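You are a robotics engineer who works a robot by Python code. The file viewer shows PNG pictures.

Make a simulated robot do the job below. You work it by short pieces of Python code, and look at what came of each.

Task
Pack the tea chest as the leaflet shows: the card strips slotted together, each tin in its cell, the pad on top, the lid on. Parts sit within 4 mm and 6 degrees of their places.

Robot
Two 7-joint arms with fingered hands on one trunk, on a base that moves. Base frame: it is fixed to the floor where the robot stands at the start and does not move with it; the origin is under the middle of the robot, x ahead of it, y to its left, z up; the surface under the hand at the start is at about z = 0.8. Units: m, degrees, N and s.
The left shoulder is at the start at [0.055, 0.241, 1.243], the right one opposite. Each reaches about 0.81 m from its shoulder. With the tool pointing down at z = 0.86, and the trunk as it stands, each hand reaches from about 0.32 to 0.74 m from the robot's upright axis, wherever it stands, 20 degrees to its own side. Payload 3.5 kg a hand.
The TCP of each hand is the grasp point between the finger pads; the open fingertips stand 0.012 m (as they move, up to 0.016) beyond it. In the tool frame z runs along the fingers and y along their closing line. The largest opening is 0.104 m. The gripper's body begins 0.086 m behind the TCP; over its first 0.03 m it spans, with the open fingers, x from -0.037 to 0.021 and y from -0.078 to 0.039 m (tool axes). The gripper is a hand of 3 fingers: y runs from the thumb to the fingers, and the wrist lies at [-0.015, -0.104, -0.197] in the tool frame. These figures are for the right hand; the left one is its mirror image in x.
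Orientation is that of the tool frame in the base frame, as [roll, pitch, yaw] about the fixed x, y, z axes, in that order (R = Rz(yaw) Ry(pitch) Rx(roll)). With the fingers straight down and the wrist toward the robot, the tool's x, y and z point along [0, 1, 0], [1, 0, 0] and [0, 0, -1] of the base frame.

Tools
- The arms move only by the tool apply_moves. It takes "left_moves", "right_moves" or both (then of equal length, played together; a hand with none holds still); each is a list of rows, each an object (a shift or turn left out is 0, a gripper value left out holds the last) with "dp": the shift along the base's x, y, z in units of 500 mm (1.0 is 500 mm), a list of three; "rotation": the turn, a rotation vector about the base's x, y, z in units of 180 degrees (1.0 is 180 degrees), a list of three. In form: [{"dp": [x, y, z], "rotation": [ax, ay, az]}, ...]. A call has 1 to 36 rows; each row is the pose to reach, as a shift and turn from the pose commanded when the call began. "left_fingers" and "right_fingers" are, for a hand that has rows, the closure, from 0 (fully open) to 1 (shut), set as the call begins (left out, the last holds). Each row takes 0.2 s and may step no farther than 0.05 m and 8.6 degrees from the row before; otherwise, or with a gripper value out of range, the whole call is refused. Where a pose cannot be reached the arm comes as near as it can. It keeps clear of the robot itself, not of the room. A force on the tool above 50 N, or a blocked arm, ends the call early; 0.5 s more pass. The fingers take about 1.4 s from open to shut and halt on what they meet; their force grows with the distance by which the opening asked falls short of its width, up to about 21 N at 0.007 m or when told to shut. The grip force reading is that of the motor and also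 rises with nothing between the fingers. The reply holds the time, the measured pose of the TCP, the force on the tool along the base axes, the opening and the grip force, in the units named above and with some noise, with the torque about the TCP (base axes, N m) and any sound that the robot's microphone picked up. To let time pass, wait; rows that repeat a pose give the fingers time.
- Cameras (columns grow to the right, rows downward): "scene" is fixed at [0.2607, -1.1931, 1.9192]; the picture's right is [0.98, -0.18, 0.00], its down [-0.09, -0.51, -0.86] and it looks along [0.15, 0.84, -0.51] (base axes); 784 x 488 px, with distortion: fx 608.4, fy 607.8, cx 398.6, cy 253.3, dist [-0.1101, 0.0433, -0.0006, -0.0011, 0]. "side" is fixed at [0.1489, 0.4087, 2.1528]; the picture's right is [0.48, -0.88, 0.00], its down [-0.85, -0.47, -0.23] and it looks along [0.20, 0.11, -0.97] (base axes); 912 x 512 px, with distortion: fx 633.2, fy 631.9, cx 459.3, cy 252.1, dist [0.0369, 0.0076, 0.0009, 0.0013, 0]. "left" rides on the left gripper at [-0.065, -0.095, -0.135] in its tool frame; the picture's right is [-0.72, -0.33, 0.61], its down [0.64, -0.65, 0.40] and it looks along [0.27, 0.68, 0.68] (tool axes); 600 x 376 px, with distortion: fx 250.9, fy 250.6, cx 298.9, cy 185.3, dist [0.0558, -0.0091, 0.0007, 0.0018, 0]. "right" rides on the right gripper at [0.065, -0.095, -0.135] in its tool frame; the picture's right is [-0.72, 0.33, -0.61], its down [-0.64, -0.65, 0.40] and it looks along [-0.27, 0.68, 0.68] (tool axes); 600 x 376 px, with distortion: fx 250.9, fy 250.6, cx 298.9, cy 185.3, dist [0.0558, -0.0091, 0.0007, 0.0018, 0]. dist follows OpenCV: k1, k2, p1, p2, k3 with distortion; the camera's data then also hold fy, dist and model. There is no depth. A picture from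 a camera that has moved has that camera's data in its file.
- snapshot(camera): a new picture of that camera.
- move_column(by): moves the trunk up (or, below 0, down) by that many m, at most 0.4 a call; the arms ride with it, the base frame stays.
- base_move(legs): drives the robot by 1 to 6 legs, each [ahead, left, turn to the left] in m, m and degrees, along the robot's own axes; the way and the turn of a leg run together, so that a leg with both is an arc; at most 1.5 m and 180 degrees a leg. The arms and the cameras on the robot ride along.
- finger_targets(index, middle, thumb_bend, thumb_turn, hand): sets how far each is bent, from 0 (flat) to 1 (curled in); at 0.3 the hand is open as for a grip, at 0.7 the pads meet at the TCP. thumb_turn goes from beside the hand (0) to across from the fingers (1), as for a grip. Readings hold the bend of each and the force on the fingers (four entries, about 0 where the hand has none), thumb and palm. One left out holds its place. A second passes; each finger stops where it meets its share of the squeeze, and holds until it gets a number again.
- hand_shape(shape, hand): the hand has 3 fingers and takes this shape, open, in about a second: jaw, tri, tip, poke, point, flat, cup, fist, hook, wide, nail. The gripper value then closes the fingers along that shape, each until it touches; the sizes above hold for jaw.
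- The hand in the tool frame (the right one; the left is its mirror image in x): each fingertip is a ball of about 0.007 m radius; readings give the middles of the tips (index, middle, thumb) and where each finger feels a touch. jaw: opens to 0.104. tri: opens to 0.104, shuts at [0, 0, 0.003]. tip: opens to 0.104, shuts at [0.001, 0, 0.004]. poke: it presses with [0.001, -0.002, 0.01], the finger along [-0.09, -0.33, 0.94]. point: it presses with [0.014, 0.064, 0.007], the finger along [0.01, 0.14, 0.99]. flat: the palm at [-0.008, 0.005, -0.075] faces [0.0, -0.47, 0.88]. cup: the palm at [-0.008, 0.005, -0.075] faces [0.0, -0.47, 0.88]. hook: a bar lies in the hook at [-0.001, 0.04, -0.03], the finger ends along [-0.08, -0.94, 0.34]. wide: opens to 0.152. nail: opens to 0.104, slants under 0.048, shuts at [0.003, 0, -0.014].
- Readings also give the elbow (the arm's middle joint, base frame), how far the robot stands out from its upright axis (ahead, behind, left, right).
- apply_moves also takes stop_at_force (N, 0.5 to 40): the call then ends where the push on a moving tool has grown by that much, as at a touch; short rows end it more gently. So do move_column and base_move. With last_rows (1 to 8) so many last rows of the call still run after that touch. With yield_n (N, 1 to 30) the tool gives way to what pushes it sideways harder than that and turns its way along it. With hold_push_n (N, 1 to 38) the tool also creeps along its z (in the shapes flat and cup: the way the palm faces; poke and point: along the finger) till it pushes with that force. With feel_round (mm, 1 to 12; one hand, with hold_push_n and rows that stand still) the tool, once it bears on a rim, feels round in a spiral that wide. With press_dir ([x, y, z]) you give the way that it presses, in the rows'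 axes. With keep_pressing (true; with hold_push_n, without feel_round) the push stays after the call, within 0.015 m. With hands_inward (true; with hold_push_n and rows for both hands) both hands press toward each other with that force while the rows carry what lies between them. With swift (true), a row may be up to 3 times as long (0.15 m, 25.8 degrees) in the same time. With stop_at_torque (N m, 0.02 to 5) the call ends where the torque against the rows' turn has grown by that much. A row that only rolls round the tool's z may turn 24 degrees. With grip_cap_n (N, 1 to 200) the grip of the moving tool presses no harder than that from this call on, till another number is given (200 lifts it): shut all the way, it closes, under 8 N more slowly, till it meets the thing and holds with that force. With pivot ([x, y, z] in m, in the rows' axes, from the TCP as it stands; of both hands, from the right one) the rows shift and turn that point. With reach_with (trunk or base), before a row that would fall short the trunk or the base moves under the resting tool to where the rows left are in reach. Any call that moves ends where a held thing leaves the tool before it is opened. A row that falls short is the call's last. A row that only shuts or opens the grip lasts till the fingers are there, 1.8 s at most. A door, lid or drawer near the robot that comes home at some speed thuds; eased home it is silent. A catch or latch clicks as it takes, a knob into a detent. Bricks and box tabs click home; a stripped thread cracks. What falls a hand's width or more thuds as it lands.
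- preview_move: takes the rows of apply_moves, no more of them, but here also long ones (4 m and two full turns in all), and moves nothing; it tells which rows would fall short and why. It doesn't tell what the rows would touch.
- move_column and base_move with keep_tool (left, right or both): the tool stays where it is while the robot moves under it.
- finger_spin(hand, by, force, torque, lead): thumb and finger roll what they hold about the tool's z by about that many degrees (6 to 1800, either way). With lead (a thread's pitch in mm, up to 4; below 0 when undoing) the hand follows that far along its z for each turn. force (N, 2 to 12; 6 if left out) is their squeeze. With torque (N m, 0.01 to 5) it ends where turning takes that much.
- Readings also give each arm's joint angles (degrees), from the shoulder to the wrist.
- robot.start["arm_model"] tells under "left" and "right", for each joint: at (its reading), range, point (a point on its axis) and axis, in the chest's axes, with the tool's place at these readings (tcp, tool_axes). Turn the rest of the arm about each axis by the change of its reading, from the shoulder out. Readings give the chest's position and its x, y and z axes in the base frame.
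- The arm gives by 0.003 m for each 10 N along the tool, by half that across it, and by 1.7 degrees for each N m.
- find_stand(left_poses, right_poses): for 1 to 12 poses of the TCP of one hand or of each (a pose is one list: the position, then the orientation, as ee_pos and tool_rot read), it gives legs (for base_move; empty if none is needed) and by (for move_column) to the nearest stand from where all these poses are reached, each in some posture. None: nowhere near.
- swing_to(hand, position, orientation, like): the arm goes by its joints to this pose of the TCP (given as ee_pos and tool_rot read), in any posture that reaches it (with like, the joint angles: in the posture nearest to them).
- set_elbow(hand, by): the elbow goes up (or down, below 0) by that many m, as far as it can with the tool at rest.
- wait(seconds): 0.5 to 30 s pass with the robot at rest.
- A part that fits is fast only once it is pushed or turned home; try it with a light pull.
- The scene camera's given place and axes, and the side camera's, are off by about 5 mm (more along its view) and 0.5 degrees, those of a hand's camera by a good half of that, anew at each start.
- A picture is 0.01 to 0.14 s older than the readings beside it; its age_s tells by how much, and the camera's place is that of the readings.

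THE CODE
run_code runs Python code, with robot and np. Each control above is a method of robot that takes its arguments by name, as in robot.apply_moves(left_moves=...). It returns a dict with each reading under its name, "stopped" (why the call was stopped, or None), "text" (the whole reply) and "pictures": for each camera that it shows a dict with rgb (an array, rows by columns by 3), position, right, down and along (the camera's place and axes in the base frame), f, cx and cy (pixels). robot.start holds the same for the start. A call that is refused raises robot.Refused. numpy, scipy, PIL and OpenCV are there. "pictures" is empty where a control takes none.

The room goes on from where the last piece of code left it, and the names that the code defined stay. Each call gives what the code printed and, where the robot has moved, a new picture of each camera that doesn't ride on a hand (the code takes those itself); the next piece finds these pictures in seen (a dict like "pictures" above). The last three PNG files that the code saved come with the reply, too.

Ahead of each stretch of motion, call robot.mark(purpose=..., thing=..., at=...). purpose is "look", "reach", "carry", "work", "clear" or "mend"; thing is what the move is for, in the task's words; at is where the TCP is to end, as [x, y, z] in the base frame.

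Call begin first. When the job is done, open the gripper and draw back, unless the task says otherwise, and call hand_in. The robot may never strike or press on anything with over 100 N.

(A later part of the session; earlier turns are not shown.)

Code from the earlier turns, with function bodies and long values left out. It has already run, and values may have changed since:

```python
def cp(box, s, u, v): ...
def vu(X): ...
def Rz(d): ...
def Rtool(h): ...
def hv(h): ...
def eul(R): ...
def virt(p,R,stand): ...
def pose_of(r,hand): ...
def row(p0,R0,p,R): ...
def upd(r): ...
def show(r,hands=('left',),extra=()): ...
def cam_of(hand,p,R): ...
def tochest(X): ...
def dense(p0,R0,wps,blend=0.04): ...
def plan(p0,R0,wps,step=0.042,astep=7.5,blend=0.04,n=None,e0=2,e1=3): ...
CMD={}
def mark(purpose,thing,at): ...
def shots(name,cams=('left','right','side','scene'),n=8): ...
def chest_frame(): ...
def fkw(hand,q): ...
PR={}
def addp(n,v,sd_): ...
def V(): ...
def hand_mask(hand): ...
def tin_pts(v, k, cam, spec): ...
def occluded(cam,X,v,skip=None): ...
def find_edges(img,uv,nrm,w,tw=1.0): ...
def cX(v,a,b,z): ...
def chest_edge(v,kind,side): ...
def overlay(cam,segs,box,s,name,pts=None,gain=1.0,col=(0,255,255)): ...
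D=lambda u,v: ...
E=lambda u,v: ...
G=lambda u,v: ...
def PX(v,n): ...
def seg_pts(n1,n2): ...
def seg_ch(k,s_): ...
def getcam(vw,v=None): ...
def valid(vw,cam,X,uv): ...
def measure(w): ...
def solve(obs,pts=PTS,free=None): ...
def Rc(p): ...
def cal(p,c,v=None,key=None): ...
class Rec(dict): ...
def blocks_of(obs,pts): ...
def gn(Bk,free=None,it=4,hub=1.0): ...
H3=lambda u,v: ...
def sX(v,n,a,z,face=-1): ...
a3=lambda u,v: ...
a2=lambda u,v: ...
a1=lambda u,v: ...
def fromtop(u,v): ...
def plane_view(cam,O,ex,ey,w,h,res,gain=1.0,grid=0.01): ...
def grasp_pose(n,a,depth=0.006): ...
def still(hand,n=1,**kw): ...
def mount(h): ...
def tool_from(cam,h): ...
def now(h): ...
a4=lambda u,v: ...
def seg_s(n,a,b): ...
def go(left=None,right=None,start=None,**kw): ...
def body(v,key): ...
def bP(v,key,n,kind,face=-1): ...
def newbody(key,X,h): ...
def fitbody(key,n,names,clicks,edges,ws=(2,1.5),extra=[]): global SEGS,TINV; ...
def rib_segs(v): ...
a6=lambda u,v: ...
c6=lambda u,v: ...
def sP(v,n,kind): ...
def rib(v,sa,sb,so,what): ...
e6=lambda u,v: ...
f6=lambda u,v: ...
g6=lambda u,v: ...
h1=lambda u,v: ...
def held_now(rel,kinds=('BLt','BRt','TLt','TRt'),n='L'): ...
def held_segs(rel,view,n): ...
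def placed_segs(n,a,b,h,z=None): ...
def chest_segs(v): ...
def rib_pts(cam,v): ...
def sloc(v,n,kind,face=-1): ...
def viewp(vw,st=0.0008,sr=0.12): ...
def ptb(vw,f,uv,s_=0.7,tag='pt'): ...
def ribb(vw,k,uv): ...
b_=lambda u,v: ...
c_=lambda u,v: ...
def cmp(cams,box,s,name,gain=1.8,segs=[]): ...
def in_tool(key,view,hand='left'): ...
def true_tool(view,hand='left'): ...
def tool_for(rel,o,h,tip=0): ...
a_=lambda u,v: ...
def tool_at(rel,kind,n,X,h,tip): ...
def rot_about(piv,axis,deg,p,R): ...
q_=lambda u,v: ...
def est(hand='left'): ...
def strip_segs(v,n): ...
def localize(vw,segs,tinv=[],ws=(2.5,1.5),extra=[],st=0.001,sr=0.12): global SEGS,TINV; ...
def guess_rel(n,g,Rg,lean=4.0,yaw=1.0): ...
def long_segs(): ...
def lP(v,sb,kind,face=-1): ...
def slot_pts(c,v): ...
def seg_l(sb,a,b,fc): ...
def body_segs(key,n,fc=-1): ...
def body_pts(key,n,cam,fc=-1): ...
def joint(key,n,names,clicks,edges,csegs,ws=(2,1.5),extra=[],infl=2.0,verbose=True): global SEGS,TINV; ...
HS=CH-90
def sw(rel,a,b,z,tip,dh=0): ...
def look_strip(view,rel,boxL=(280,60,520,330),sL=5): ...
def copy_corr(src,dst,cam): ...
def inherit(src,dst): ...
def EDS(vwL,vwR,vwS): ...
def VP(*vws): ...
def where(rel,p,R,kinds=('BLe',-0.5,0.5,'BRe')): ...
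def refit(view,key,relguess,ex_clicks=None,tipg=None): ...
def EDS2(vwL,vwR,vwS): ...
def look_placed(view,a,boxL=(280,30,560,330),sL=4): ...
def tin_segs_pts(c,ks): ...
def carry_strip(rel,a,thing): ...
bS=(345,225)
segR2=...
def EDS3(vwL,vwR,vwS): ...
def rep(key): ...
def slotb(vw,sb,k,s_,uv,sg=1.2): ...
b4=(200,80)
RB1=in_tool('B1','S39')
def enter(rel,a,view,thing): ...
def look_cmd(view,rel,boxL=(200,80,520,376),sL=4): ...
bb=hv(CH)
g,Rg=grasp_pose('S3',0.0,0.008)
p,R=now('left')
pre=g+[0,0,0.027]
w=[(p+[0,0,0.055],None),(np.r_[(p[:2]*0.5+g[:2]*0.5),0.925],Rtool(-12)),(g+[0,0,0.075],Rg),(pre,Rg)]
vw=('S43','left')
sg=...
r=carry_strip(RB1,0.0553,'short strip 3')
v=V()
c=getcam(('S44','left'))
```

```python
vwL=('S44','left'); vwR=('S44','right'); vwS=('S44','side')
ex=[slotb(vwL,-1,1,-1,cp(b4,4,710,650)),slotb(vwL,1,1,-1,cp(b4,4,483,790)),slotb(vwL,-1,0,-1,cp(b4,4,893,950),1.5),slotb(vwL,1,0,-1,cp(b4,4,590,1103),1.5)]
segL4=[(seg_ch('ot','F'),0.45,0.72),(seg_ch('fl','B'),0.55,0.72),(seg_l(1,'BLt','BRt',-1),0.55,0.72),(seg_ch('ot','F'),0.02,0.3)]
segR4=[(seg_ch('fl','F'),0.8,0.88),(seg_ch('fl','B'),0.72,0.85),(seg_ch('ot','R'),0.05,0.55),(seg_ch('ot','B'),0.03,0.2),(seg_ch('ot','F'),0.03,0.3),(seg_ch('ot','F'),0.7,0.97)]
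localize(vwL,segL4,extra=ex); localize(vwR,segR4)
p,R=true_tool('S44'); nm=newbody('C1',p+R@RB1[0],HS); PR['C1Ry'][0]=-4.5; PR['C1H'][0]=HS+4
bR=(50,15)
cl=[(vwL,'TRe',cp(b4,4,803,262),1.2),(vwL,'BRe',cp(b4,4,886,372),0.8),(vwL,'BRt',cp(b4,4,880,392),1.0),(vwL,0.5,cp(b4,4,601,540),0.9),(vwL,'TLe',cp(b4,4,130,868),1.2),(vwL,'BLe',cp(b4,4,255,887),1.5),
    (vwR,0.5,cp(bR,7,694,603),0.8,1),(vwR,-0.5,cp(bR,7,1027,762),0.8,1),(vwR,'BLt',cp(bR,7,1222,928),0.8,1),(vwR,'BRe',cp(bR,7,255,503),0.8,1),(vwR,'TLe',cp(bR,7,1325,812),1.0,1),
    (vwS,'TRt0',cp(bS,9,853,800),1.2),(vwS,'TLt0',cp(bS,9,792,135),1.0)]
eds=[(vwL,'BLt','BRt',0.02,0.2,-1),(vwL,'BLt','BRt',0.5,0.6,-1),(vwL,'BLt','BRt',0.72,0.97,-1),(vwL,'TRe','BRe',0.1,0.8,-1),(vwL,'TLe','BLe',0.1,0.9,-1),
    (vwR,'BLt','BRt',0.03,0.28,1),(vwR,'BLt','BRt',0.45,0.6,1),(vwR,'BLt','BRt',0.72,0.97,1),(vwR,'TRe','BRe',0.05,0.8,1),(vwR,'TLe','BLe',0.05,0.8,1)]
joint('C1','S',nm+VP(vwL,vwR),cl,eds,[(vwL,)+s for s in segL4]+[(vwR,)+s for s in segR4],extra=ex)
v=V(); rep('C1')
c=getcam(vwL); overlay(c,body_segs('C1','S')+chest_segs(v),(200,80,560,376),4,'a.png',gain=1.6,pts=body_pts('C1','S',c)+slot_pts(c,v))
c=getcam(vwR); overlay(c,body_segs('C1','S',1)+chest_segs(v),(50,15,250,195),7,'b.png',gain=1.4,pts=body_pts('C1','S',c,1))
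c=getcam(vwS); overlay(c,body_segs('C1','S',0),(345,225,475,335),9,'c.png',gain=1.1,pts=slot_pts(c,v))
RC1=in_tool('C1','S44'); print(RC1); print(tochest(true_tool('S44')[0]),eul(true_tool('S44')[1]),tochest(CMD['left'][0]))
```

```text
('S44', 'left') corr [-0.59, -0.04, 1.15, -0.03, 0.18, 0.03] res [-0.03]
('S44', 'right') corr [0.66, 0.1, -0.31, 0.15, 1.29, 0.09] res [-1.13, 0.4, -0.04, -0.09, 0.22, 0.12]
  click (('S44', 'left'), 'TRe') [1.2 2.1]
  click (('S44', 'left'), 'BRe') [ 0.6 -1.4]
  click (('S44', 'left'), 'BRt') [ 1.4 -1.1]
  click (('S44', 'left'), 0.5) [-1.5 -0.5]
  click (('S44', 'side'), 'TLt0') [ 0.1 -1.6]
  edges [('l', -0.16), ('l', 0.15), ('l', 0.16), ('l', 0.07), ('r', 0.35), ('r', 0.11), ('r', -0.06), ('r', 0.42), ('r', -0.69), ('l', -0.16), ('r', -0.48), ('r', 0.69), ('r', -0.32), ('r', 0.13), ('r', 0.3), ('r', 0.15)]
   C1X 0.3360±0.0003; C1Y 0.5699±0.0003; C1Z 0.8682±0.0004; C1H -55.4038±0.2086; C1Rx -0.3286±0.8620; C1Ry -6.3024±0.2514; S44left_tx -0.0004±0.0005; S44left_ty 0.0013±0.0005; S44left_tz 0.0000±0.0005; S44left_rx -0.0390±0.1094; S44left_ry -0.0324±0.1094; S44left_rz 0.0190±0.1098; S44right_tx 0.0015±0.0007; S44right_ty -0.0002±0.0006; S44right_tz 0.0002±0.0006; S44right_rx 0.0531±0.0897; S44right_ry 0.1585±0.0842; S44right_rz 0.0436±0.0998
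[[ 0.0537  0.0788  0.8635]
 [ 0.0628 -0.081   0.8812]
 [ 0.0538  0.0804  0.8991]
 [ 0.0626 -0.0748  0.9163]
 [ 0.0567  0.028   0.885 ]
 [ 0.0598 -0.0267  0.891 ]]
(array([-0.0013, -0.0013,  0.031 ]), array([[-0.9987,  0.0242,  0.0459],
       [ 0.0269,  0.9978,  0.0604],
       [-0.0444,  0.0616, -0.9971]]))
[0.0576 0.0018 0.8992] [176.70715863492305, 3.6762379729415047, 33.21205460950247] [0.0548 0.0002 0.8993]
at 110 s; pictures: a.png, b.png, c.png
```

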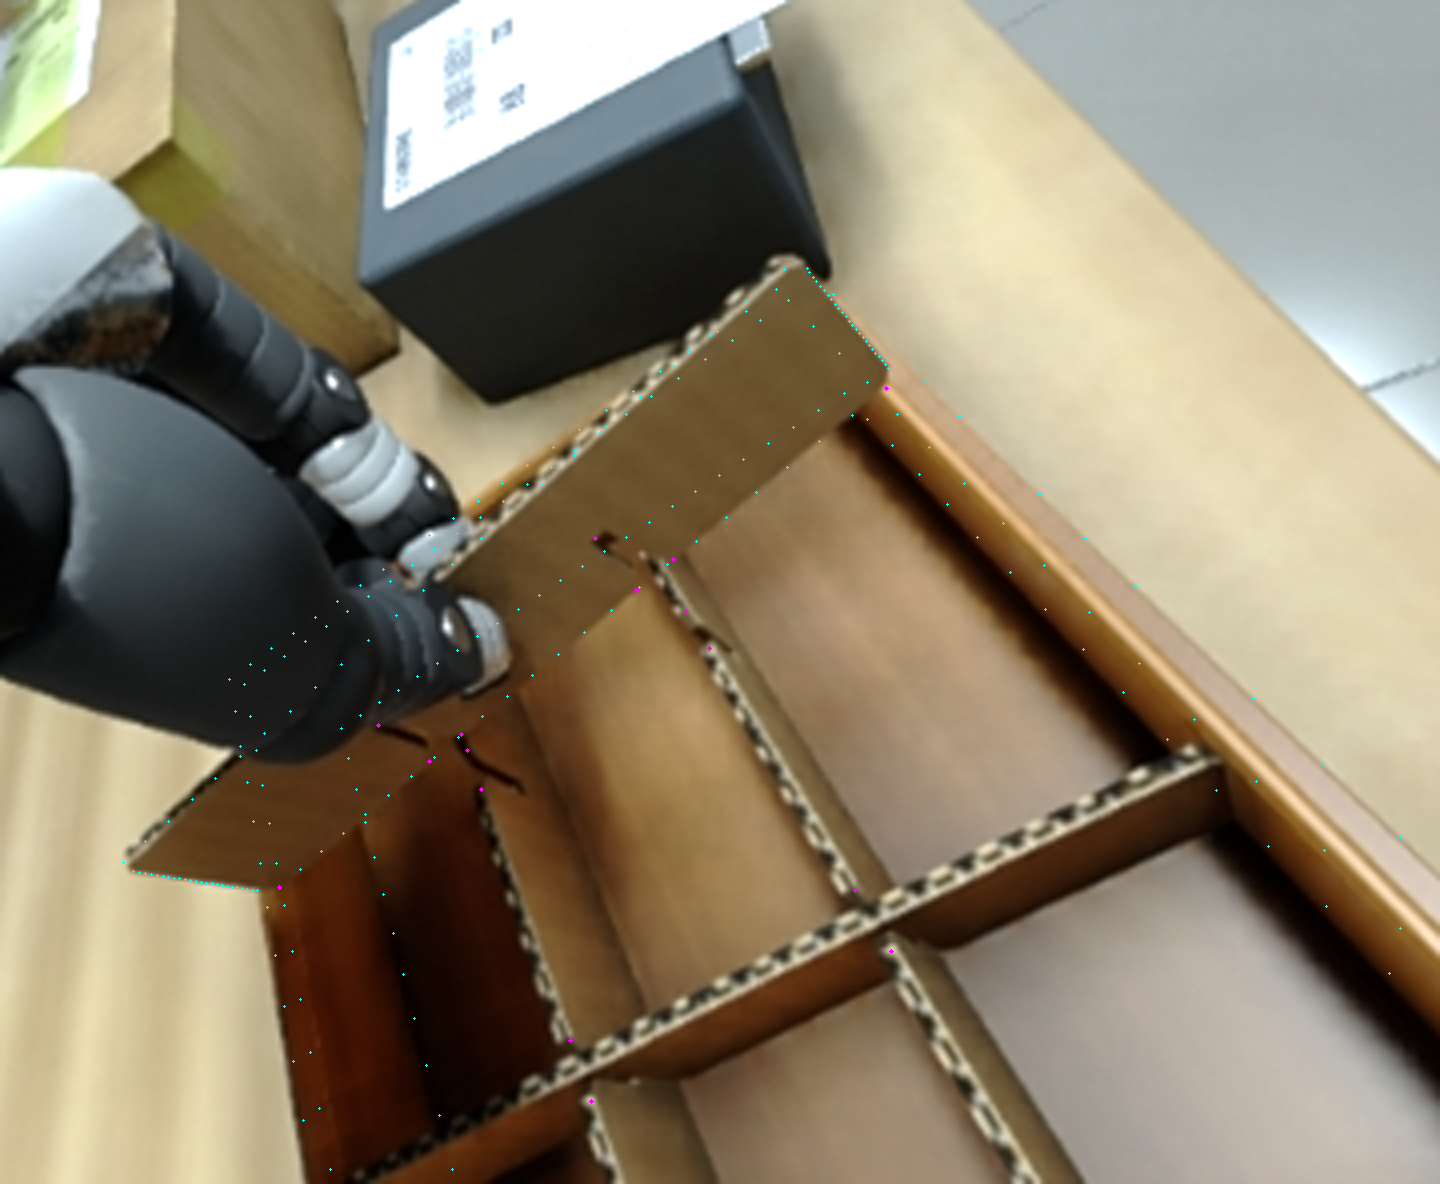

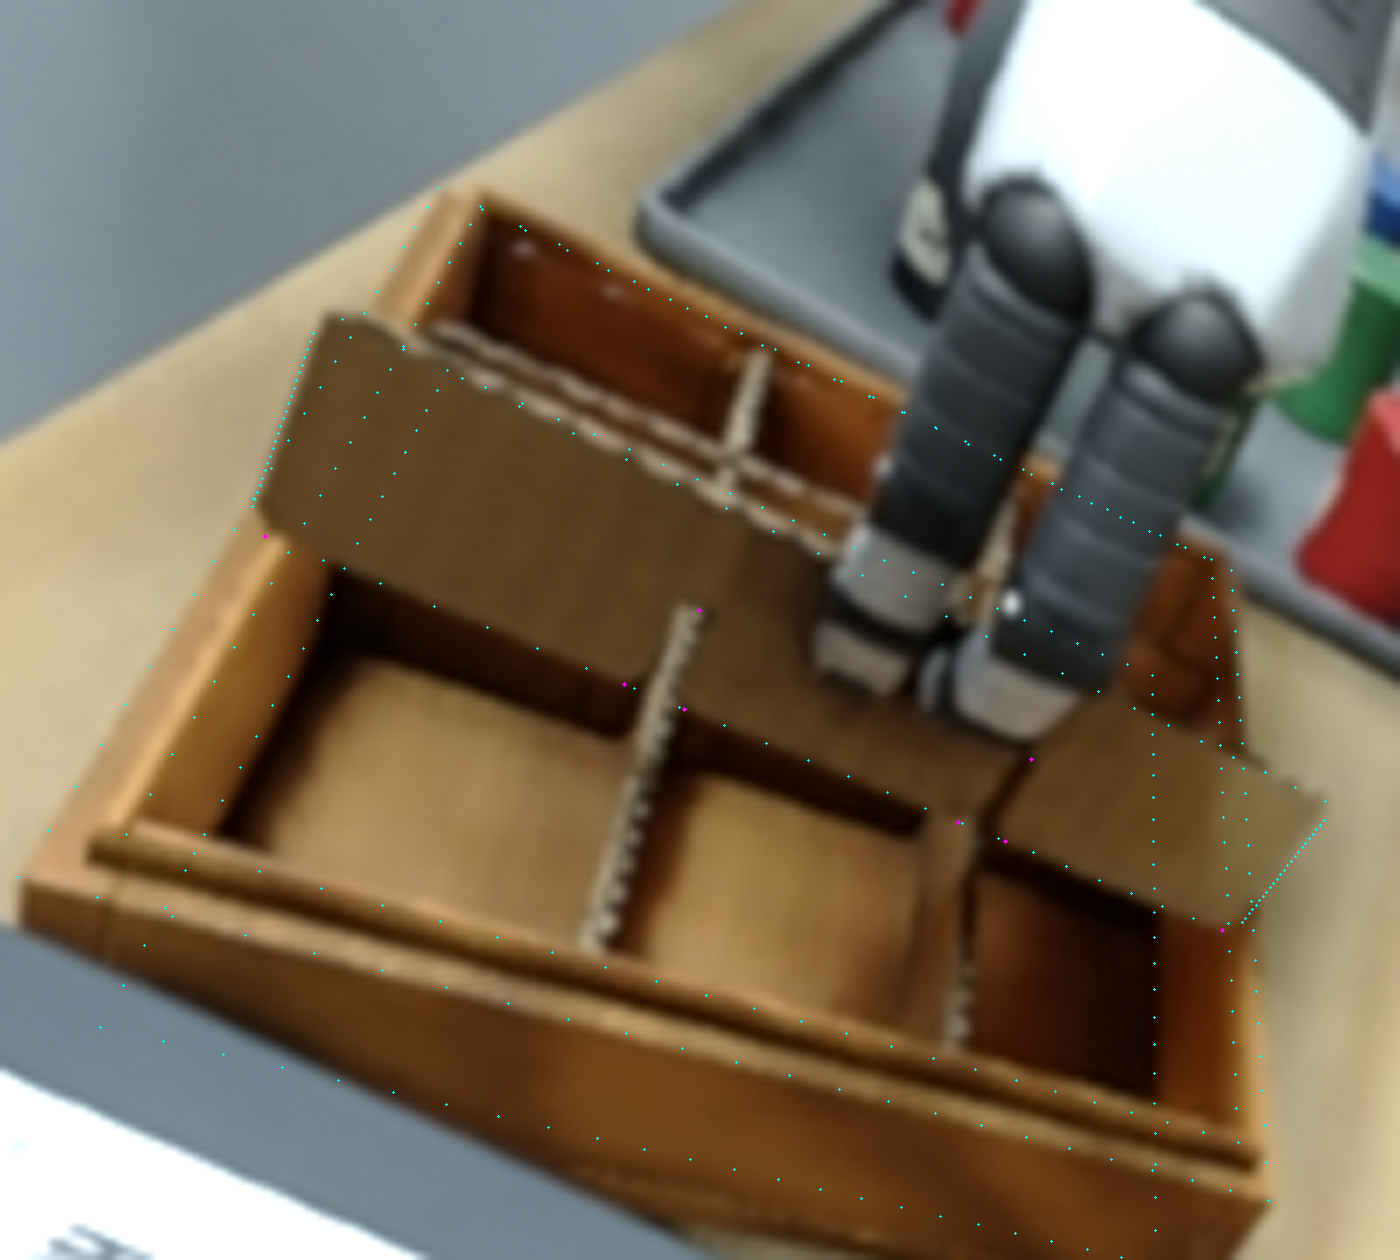

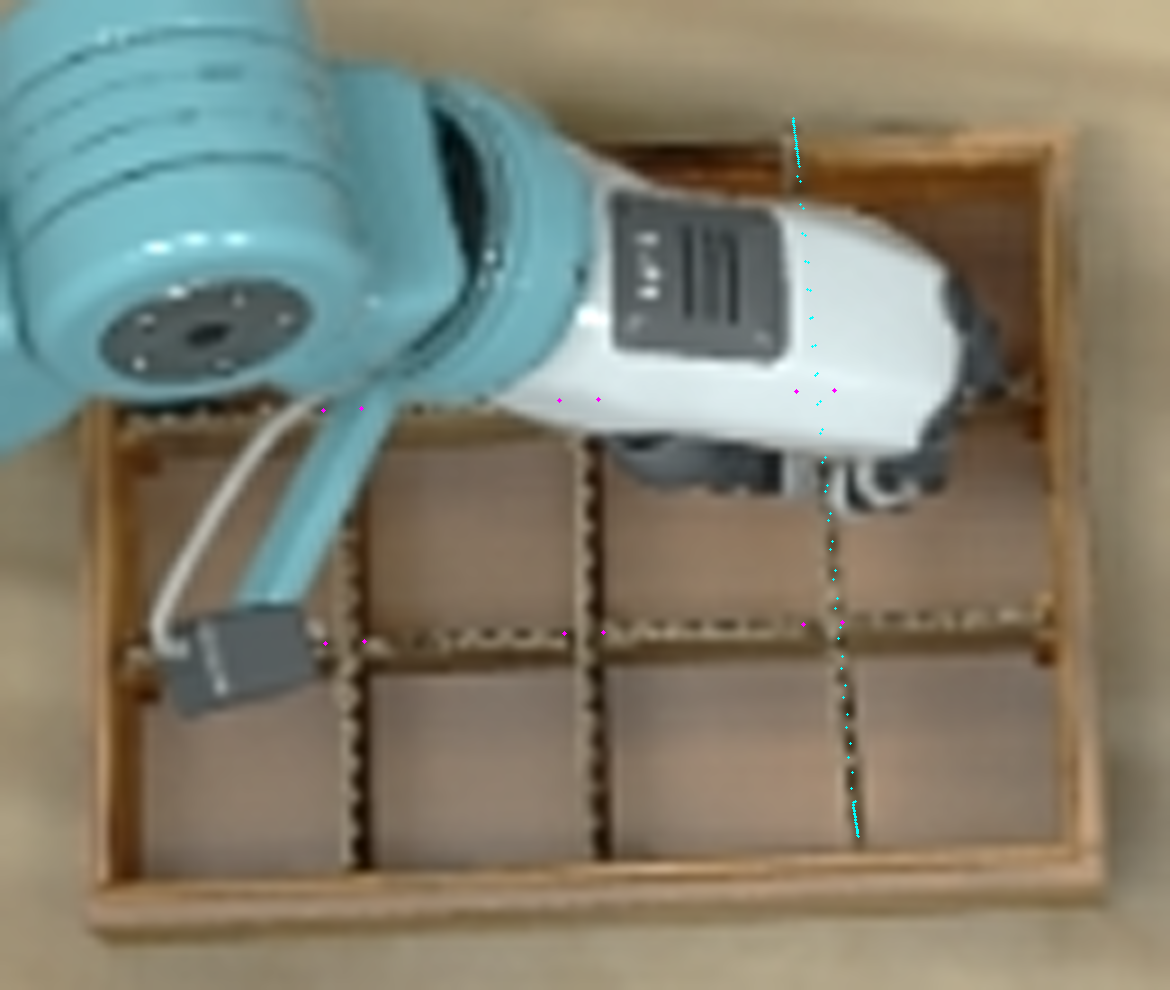

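```python
a=0.0552
w=[sw(RC1,a,0.0788,0.8610,-5.6),sw(RC1,a,0.0792,0.8510,-5.2),sw(RC1,a,0.0823,0.8495,-4.8),sw(RC1,a,0.0823,0.8488,-2.5),sw(RC1,a,0.0820,0.8480,0.3)]
mark('work','short strip 3',w[-1][0])
r=go(left=w,start={'left':true_tool('S44')},pk=dict(step=0.003,astep=1.3,blend=0.001,e0=1,e1=1),stop_at_force=6); show(r)
shots('S45',('left','right','side'))
localize(('S45','right'),segR4)
look_cmd('S45',RC1)
```

```text
t 113.1 stopped: None
  left [0.3345, 0.5762, 0.8753] [176.8, -3.0, 30.2] F [0.9, -0.1, 0.6] T [-0.02, 0.02, -0.01] w 0.0 gf 11.9 ff [7.7, 4.7, 0.1, 0.0, 12.4, 0.0]
   q [35.9, 20.3, -46.2, 102.6, 45.7, -68.4, -17.7] elb [0.0739, 0.8524, 1.0025]
  # left joints allow a turn about the tool's z of: [170.0, -80.0]
('S45', 'right') corr [1.18, 0.08, -0.66, 0.09, 0.95, 0.03] res [0.65, -0.03, -0.07, 0.02, -0.08]
at 113 s; pictures: scene, side, a.png, b.png, c.png
```

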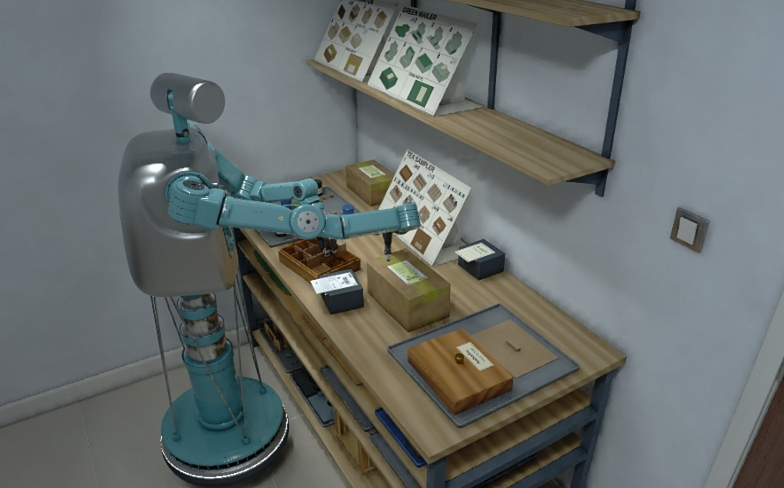

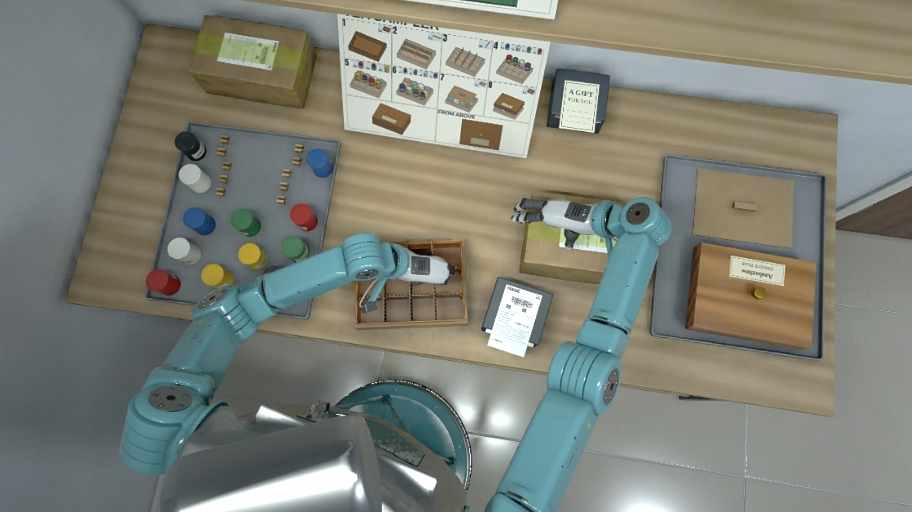

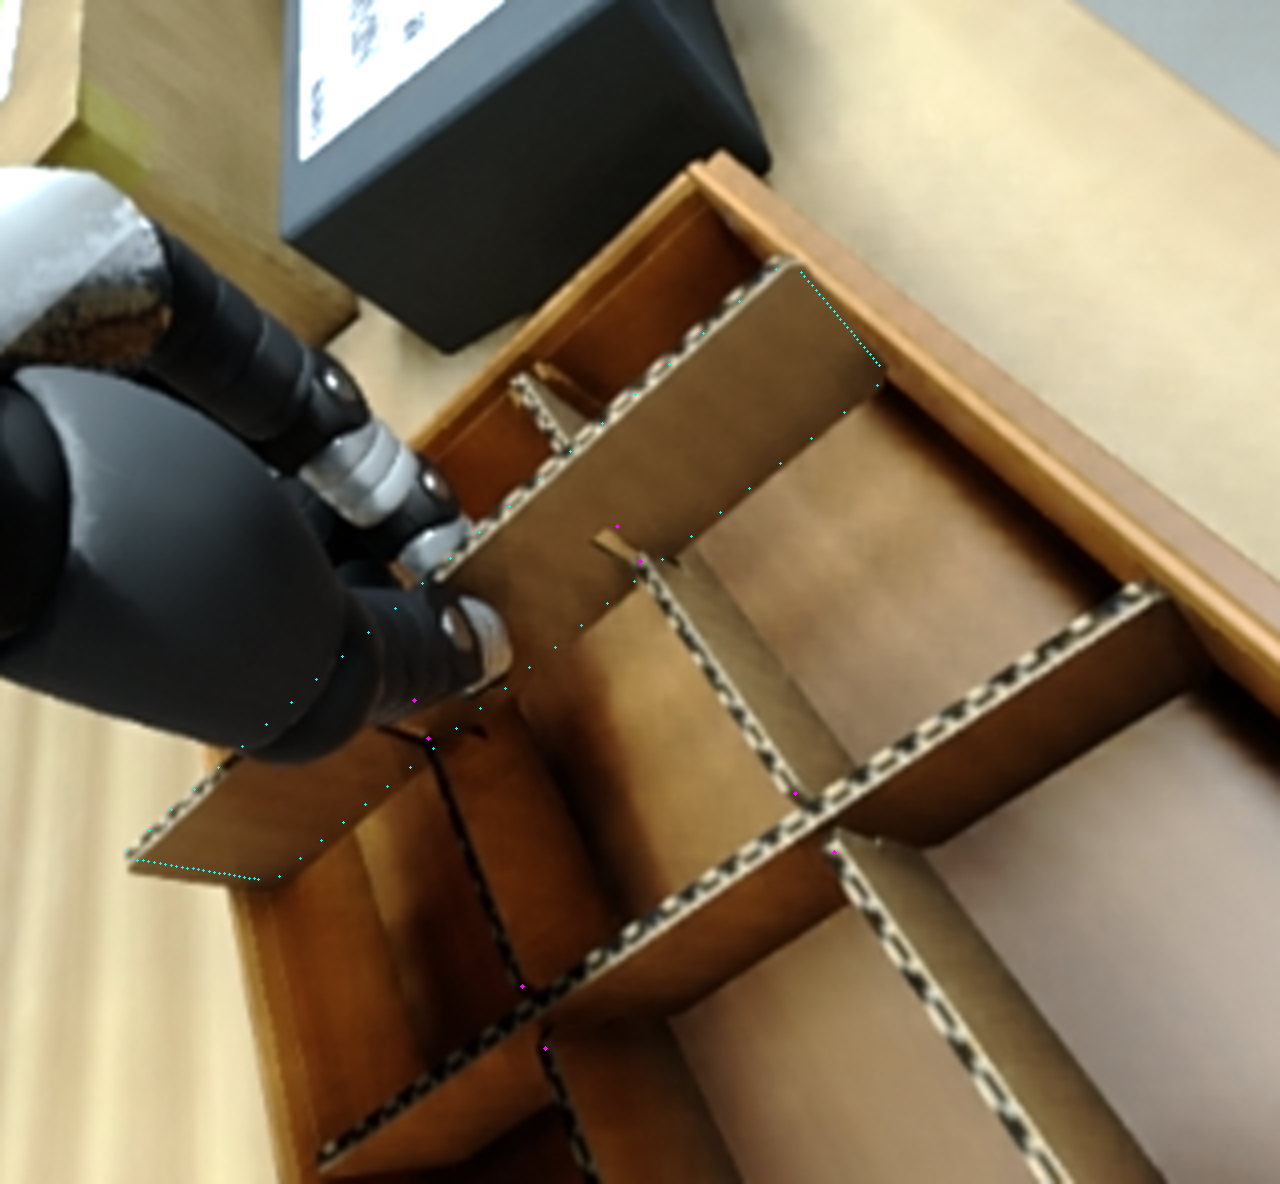

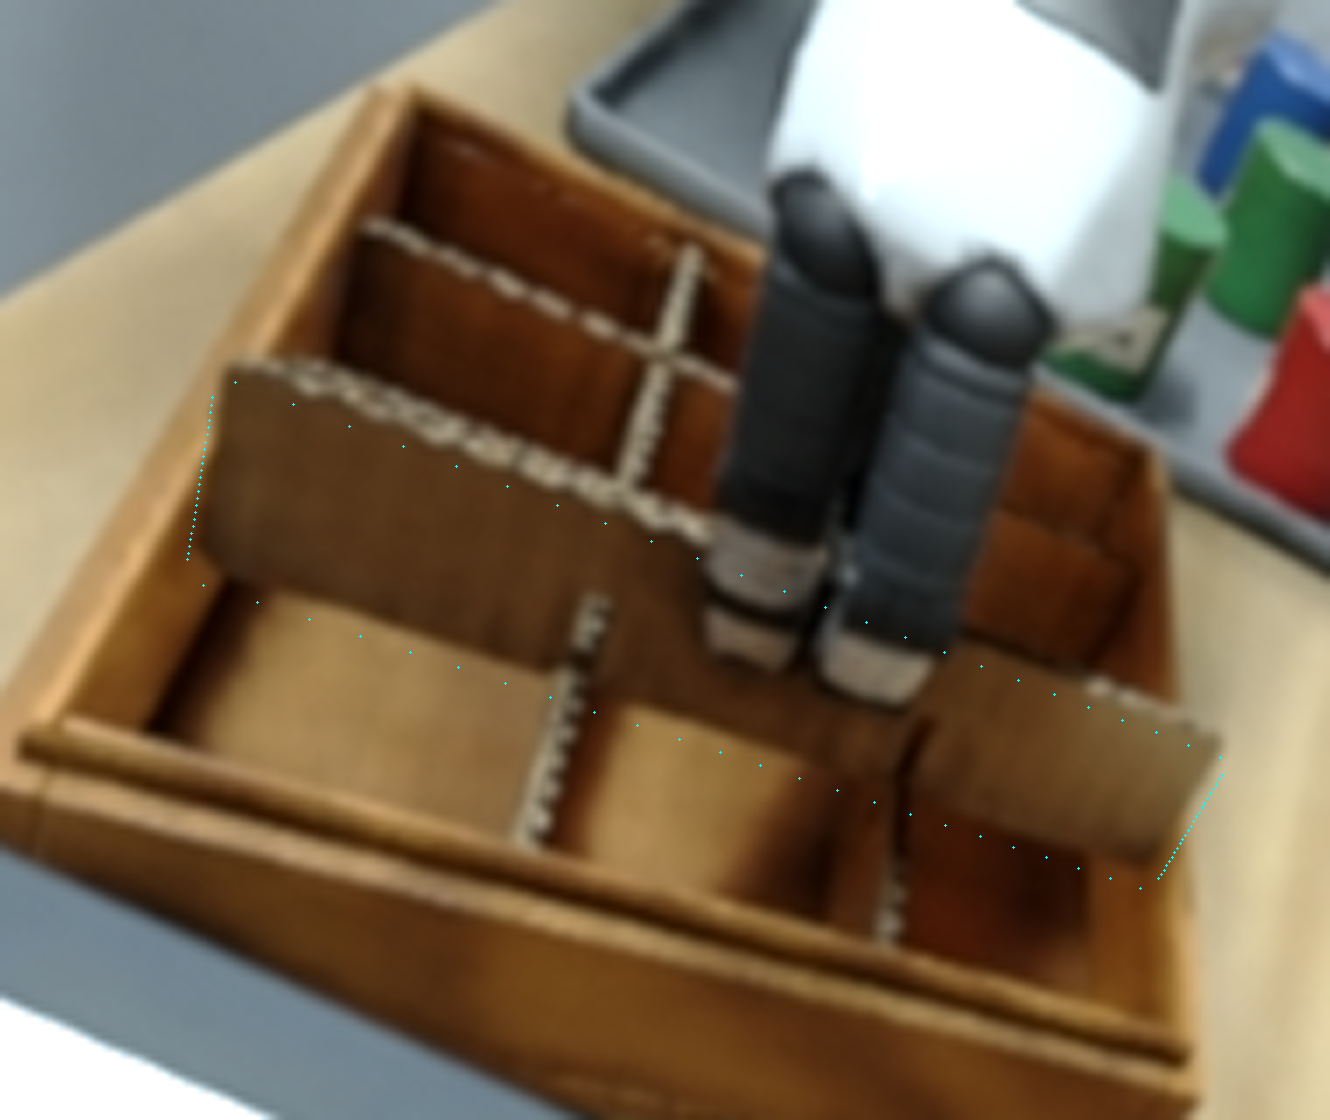

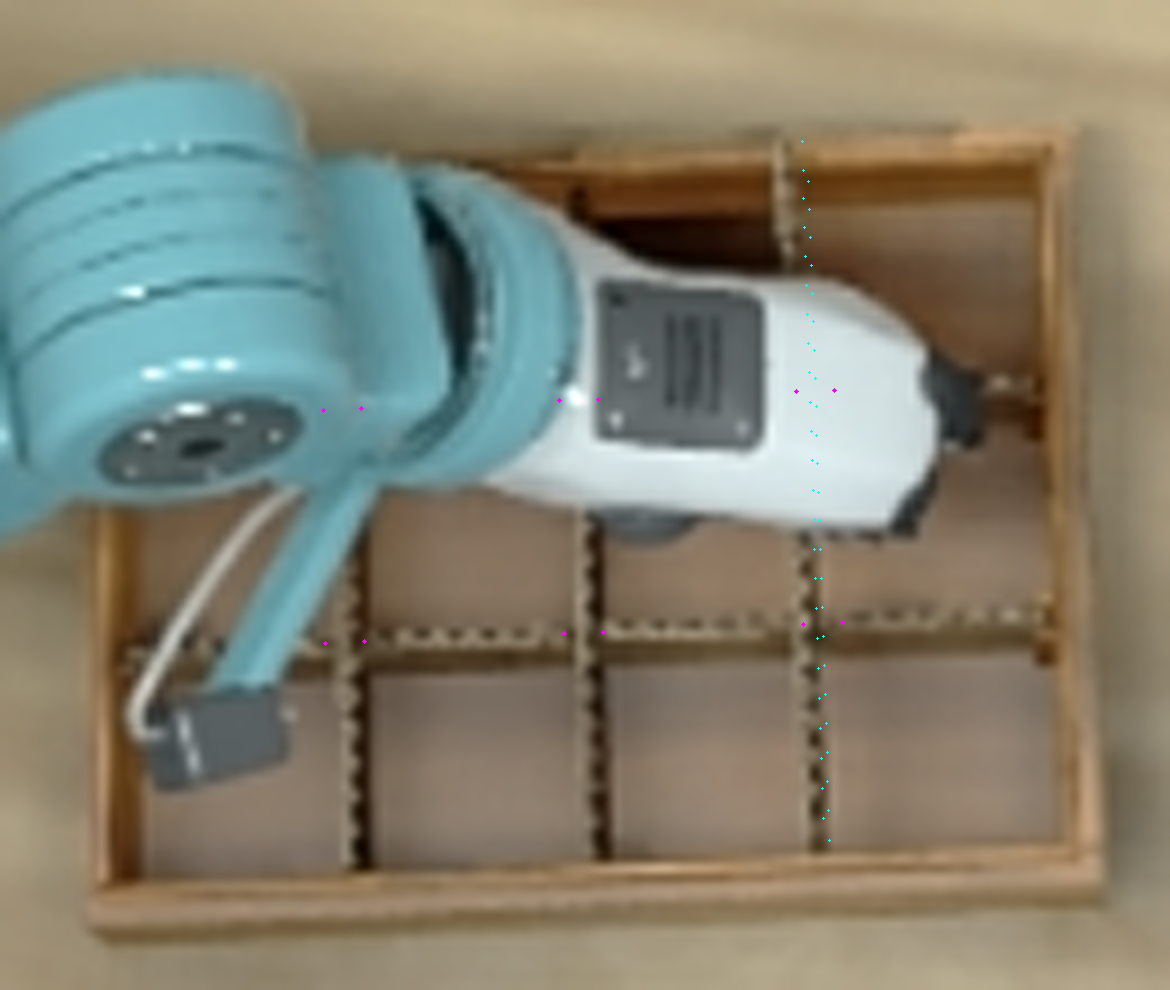

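```python
vwL=('S45','left'); vwR=('S45','right'); vwS=('S45','side')
ex=[slotb(vwL,-1,1,-1,cp(b4,4,647,562)),slotb(vwL,1,1,-1,cp(b4,4,428,742)),slotb(vwL,-1,0,-1,cp(b4,4,840,848),1.5),slotb(vwL,1,0,-1,cp(b4,4,543,1045),1.5),ribb(vwL,(1,-1,-1,'ri'),cp(b4,4,545,372))]
segL5=[(seg_ch('ot','F'),0.45,0.98),(seg_ch('fl','B'),0.55,0.72),(seg_l(1,'BLt','BRt',-1),0.55,0.72)]
localize(vwL,segL5,extra=ex)
p,R=true_tool('S45'); nm=newbody('C2',p+R@RC1[0],HS); PR['C2Ry'][0]=0; PR['C2H'][0]=HS+0.5
bR=(60,30)
cl=[(vwL,'TRe',cp(b4,4,803,264),1.2),(vwL,0.5,cp(b4,4,600,537),0.9),(vwL,'TLe',cp(b4,4,130,868),1.2),(vwL,'BLt',cp(b4,4,282,884),1.5),
    (vwR,0.5,cp(bR,7,600,595),0.8,1),(vwR,-0.5,cp(bR,7,927,720),0.8,1),(vwR,'BLt',cp(bR,7,1140,866),1.0,1),(vwR,'BRt',cp(bR,7,213,570),1.0,1),(vwR,'TLe',cp(bR,7,1221,750),1.0,1),
    (vwS,'TRt0',cp(bS,9,816,820),1.0),(vwS,'TLt0',cp(bS,9,781,145),1.0)]
eds=[(vwL,'BLt','BRt',0.02,0.2,-1),(vwL,'BLt','BRt',0.5,0.6,-1),(vwL,'BLt','BRt',0.72,0.97,-1),(vwL,'TLe','BLe',0.1,0.6,-1),
    (vwR,'BLt','BRt',0.03,0.2,1),(vwR,'BLt','BRt',0.45,0.6,1),(vwR,'BLt','BRt',0.72,0.92,1),(vwR,'TRe','BRe',0.05,0.8,1),(vwR,'TLe','BLe',0.05,0.6,1)]
joint('C2','S',nm+VP(vwL,vwR),cl,eds,[(vwL,)+s for s in segL5]+[(vwR,)+s for s in segR4],extra=ex)
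v=V(); rep('C2')
RC2=in_tool('C2','S45'); print(RC2); print(tochest(true_tool('S45')[0]),eul(true_tool('S45')[1]),tochest(CMD['left'][0]))
```

```text
('S45', 'left') corr [0.18, 0.01, 0.95, 0.04, 1.27, 0.02] res [-0.01, 0.08]
  click (('S45', 'left'), ('slot', -1, 1, -1)) [-1.4 -1.3]
  click (('S45', 'left'), ('slot', 1, 1, -1)) [-0.1 -1.6]
  click (('S45', 'left'), (1, -1, -1, 'ri')) [1.4 1.5]
  edges [('l', -0.11), ('l', 0.1), ('l', 0.06), ('r', 0.18), ('r', -0.08), ('r', 0.08), ('r', 0.73), ('r', -0.25), ('l', -0.06), ('l', 0.15), ('r', -0.64), ('r', -0.01), ('r', -0.22), ('r', 0.16), ('r', 0.15), ('r', -0.07)]
   C2X 0.3349±0.0003; C2Y 0.5768±0.0003; C2Z 0.8450±0.0004; C2H -58.1767±0.2312; C2Rx -0.6232±0.8356; C2Ry 0.0599±0.2839; S45left_tx 0.0001±0.0005; S45left_ty 0.0009±0.0004; S45left_tz 0.0009±0.0004; S45left_rx -0.0310±0.1064; S45left_ry 0.0148±0.1084; S45left_rz -0.0009±0.1048; S45right_tx 0.0015±0.0007; S45right_ty -0.0004±0.0006; S45right_tz 0.0000±0.0006; S45right_rx 0.0603±0.0898; S45right_ry 0.1447±0.0867; S45right_rz 0.0468±0.1009
[[ 0.0511  0.0816  0.8492]
 [ 0.0524 -0.0794  0.849 ]
 [ 0.0515  0.0793  0.8848]
 [ 0.0528 -0.0771  0.8847]
 [ 0.0517  0.0287  0.8649]
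 [ 0.0522 -0.0264  0.8649]]
(array([-0.002 , -0.0019,  0.0299]), array([[-0.9983,  0.0278,  0.0507],
       [ 0.0313,  0.9971,  0.0688],
       [-0.0487,  0.0703, -0.9963]]))
[0.0519 0.0016 0.875 ] [176.67623841086078, -2.9509387070693545, 30.19381226917551] [0.0546 0.0013 0.8746]
at 113 s; pictures: none, as the robot has not moved
```

```python
p,R=CMD['left']; aa=hv(HS)
d=aa*0.0028-bb*0.0003
R2=Rz(-0.3)@R
w=[(p+d+[0,0,-0.004],R2),(np.r_[(p+d)[:2],0.8420-0.003],R2)]
mark('work','short strip 3',w[-1][0])
r=go(left=w,start={'left':(p,R)},pk=dict(step=0.0045,astep=1.3,blend=0.001,e0=1,e1=1),stop_at_force=12); show(r)
shots('S46',('left','right','side'))
localize(('S46','right'),segR4)
look_placed('S46',0.0553,boxL=(200,80,520,376))
```

```text
t 115.2 stopped: None
  left [0.3362, 0.5718, 0.8419] [176.5, -3.1, 29.6] F [-1.3, 1.0, 7.4] T [0.03, 0.04, -0.02] w 0.0 gf 11.7 ff [8.0, 4.6, 0.0, 0.1, 14.6, 0.0]
   q [34.2, 19.1, -47.6, 97.2, 45.2, -63.2, -21.5] elb [0.0679, 0.8494, 0.9976]
  # left joints allow a turn about the tool's z of: [160.0, -70.0]
('S46', 'right') corr [-0.31, -0.07, 1.89, 0.05, -0.24, 0.1] res [-0.69, 0.99, 0.07, -1.2, 0.18, -0.07]
at 115 s; pictures: scene, side, a.png, b.png, c.png
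```

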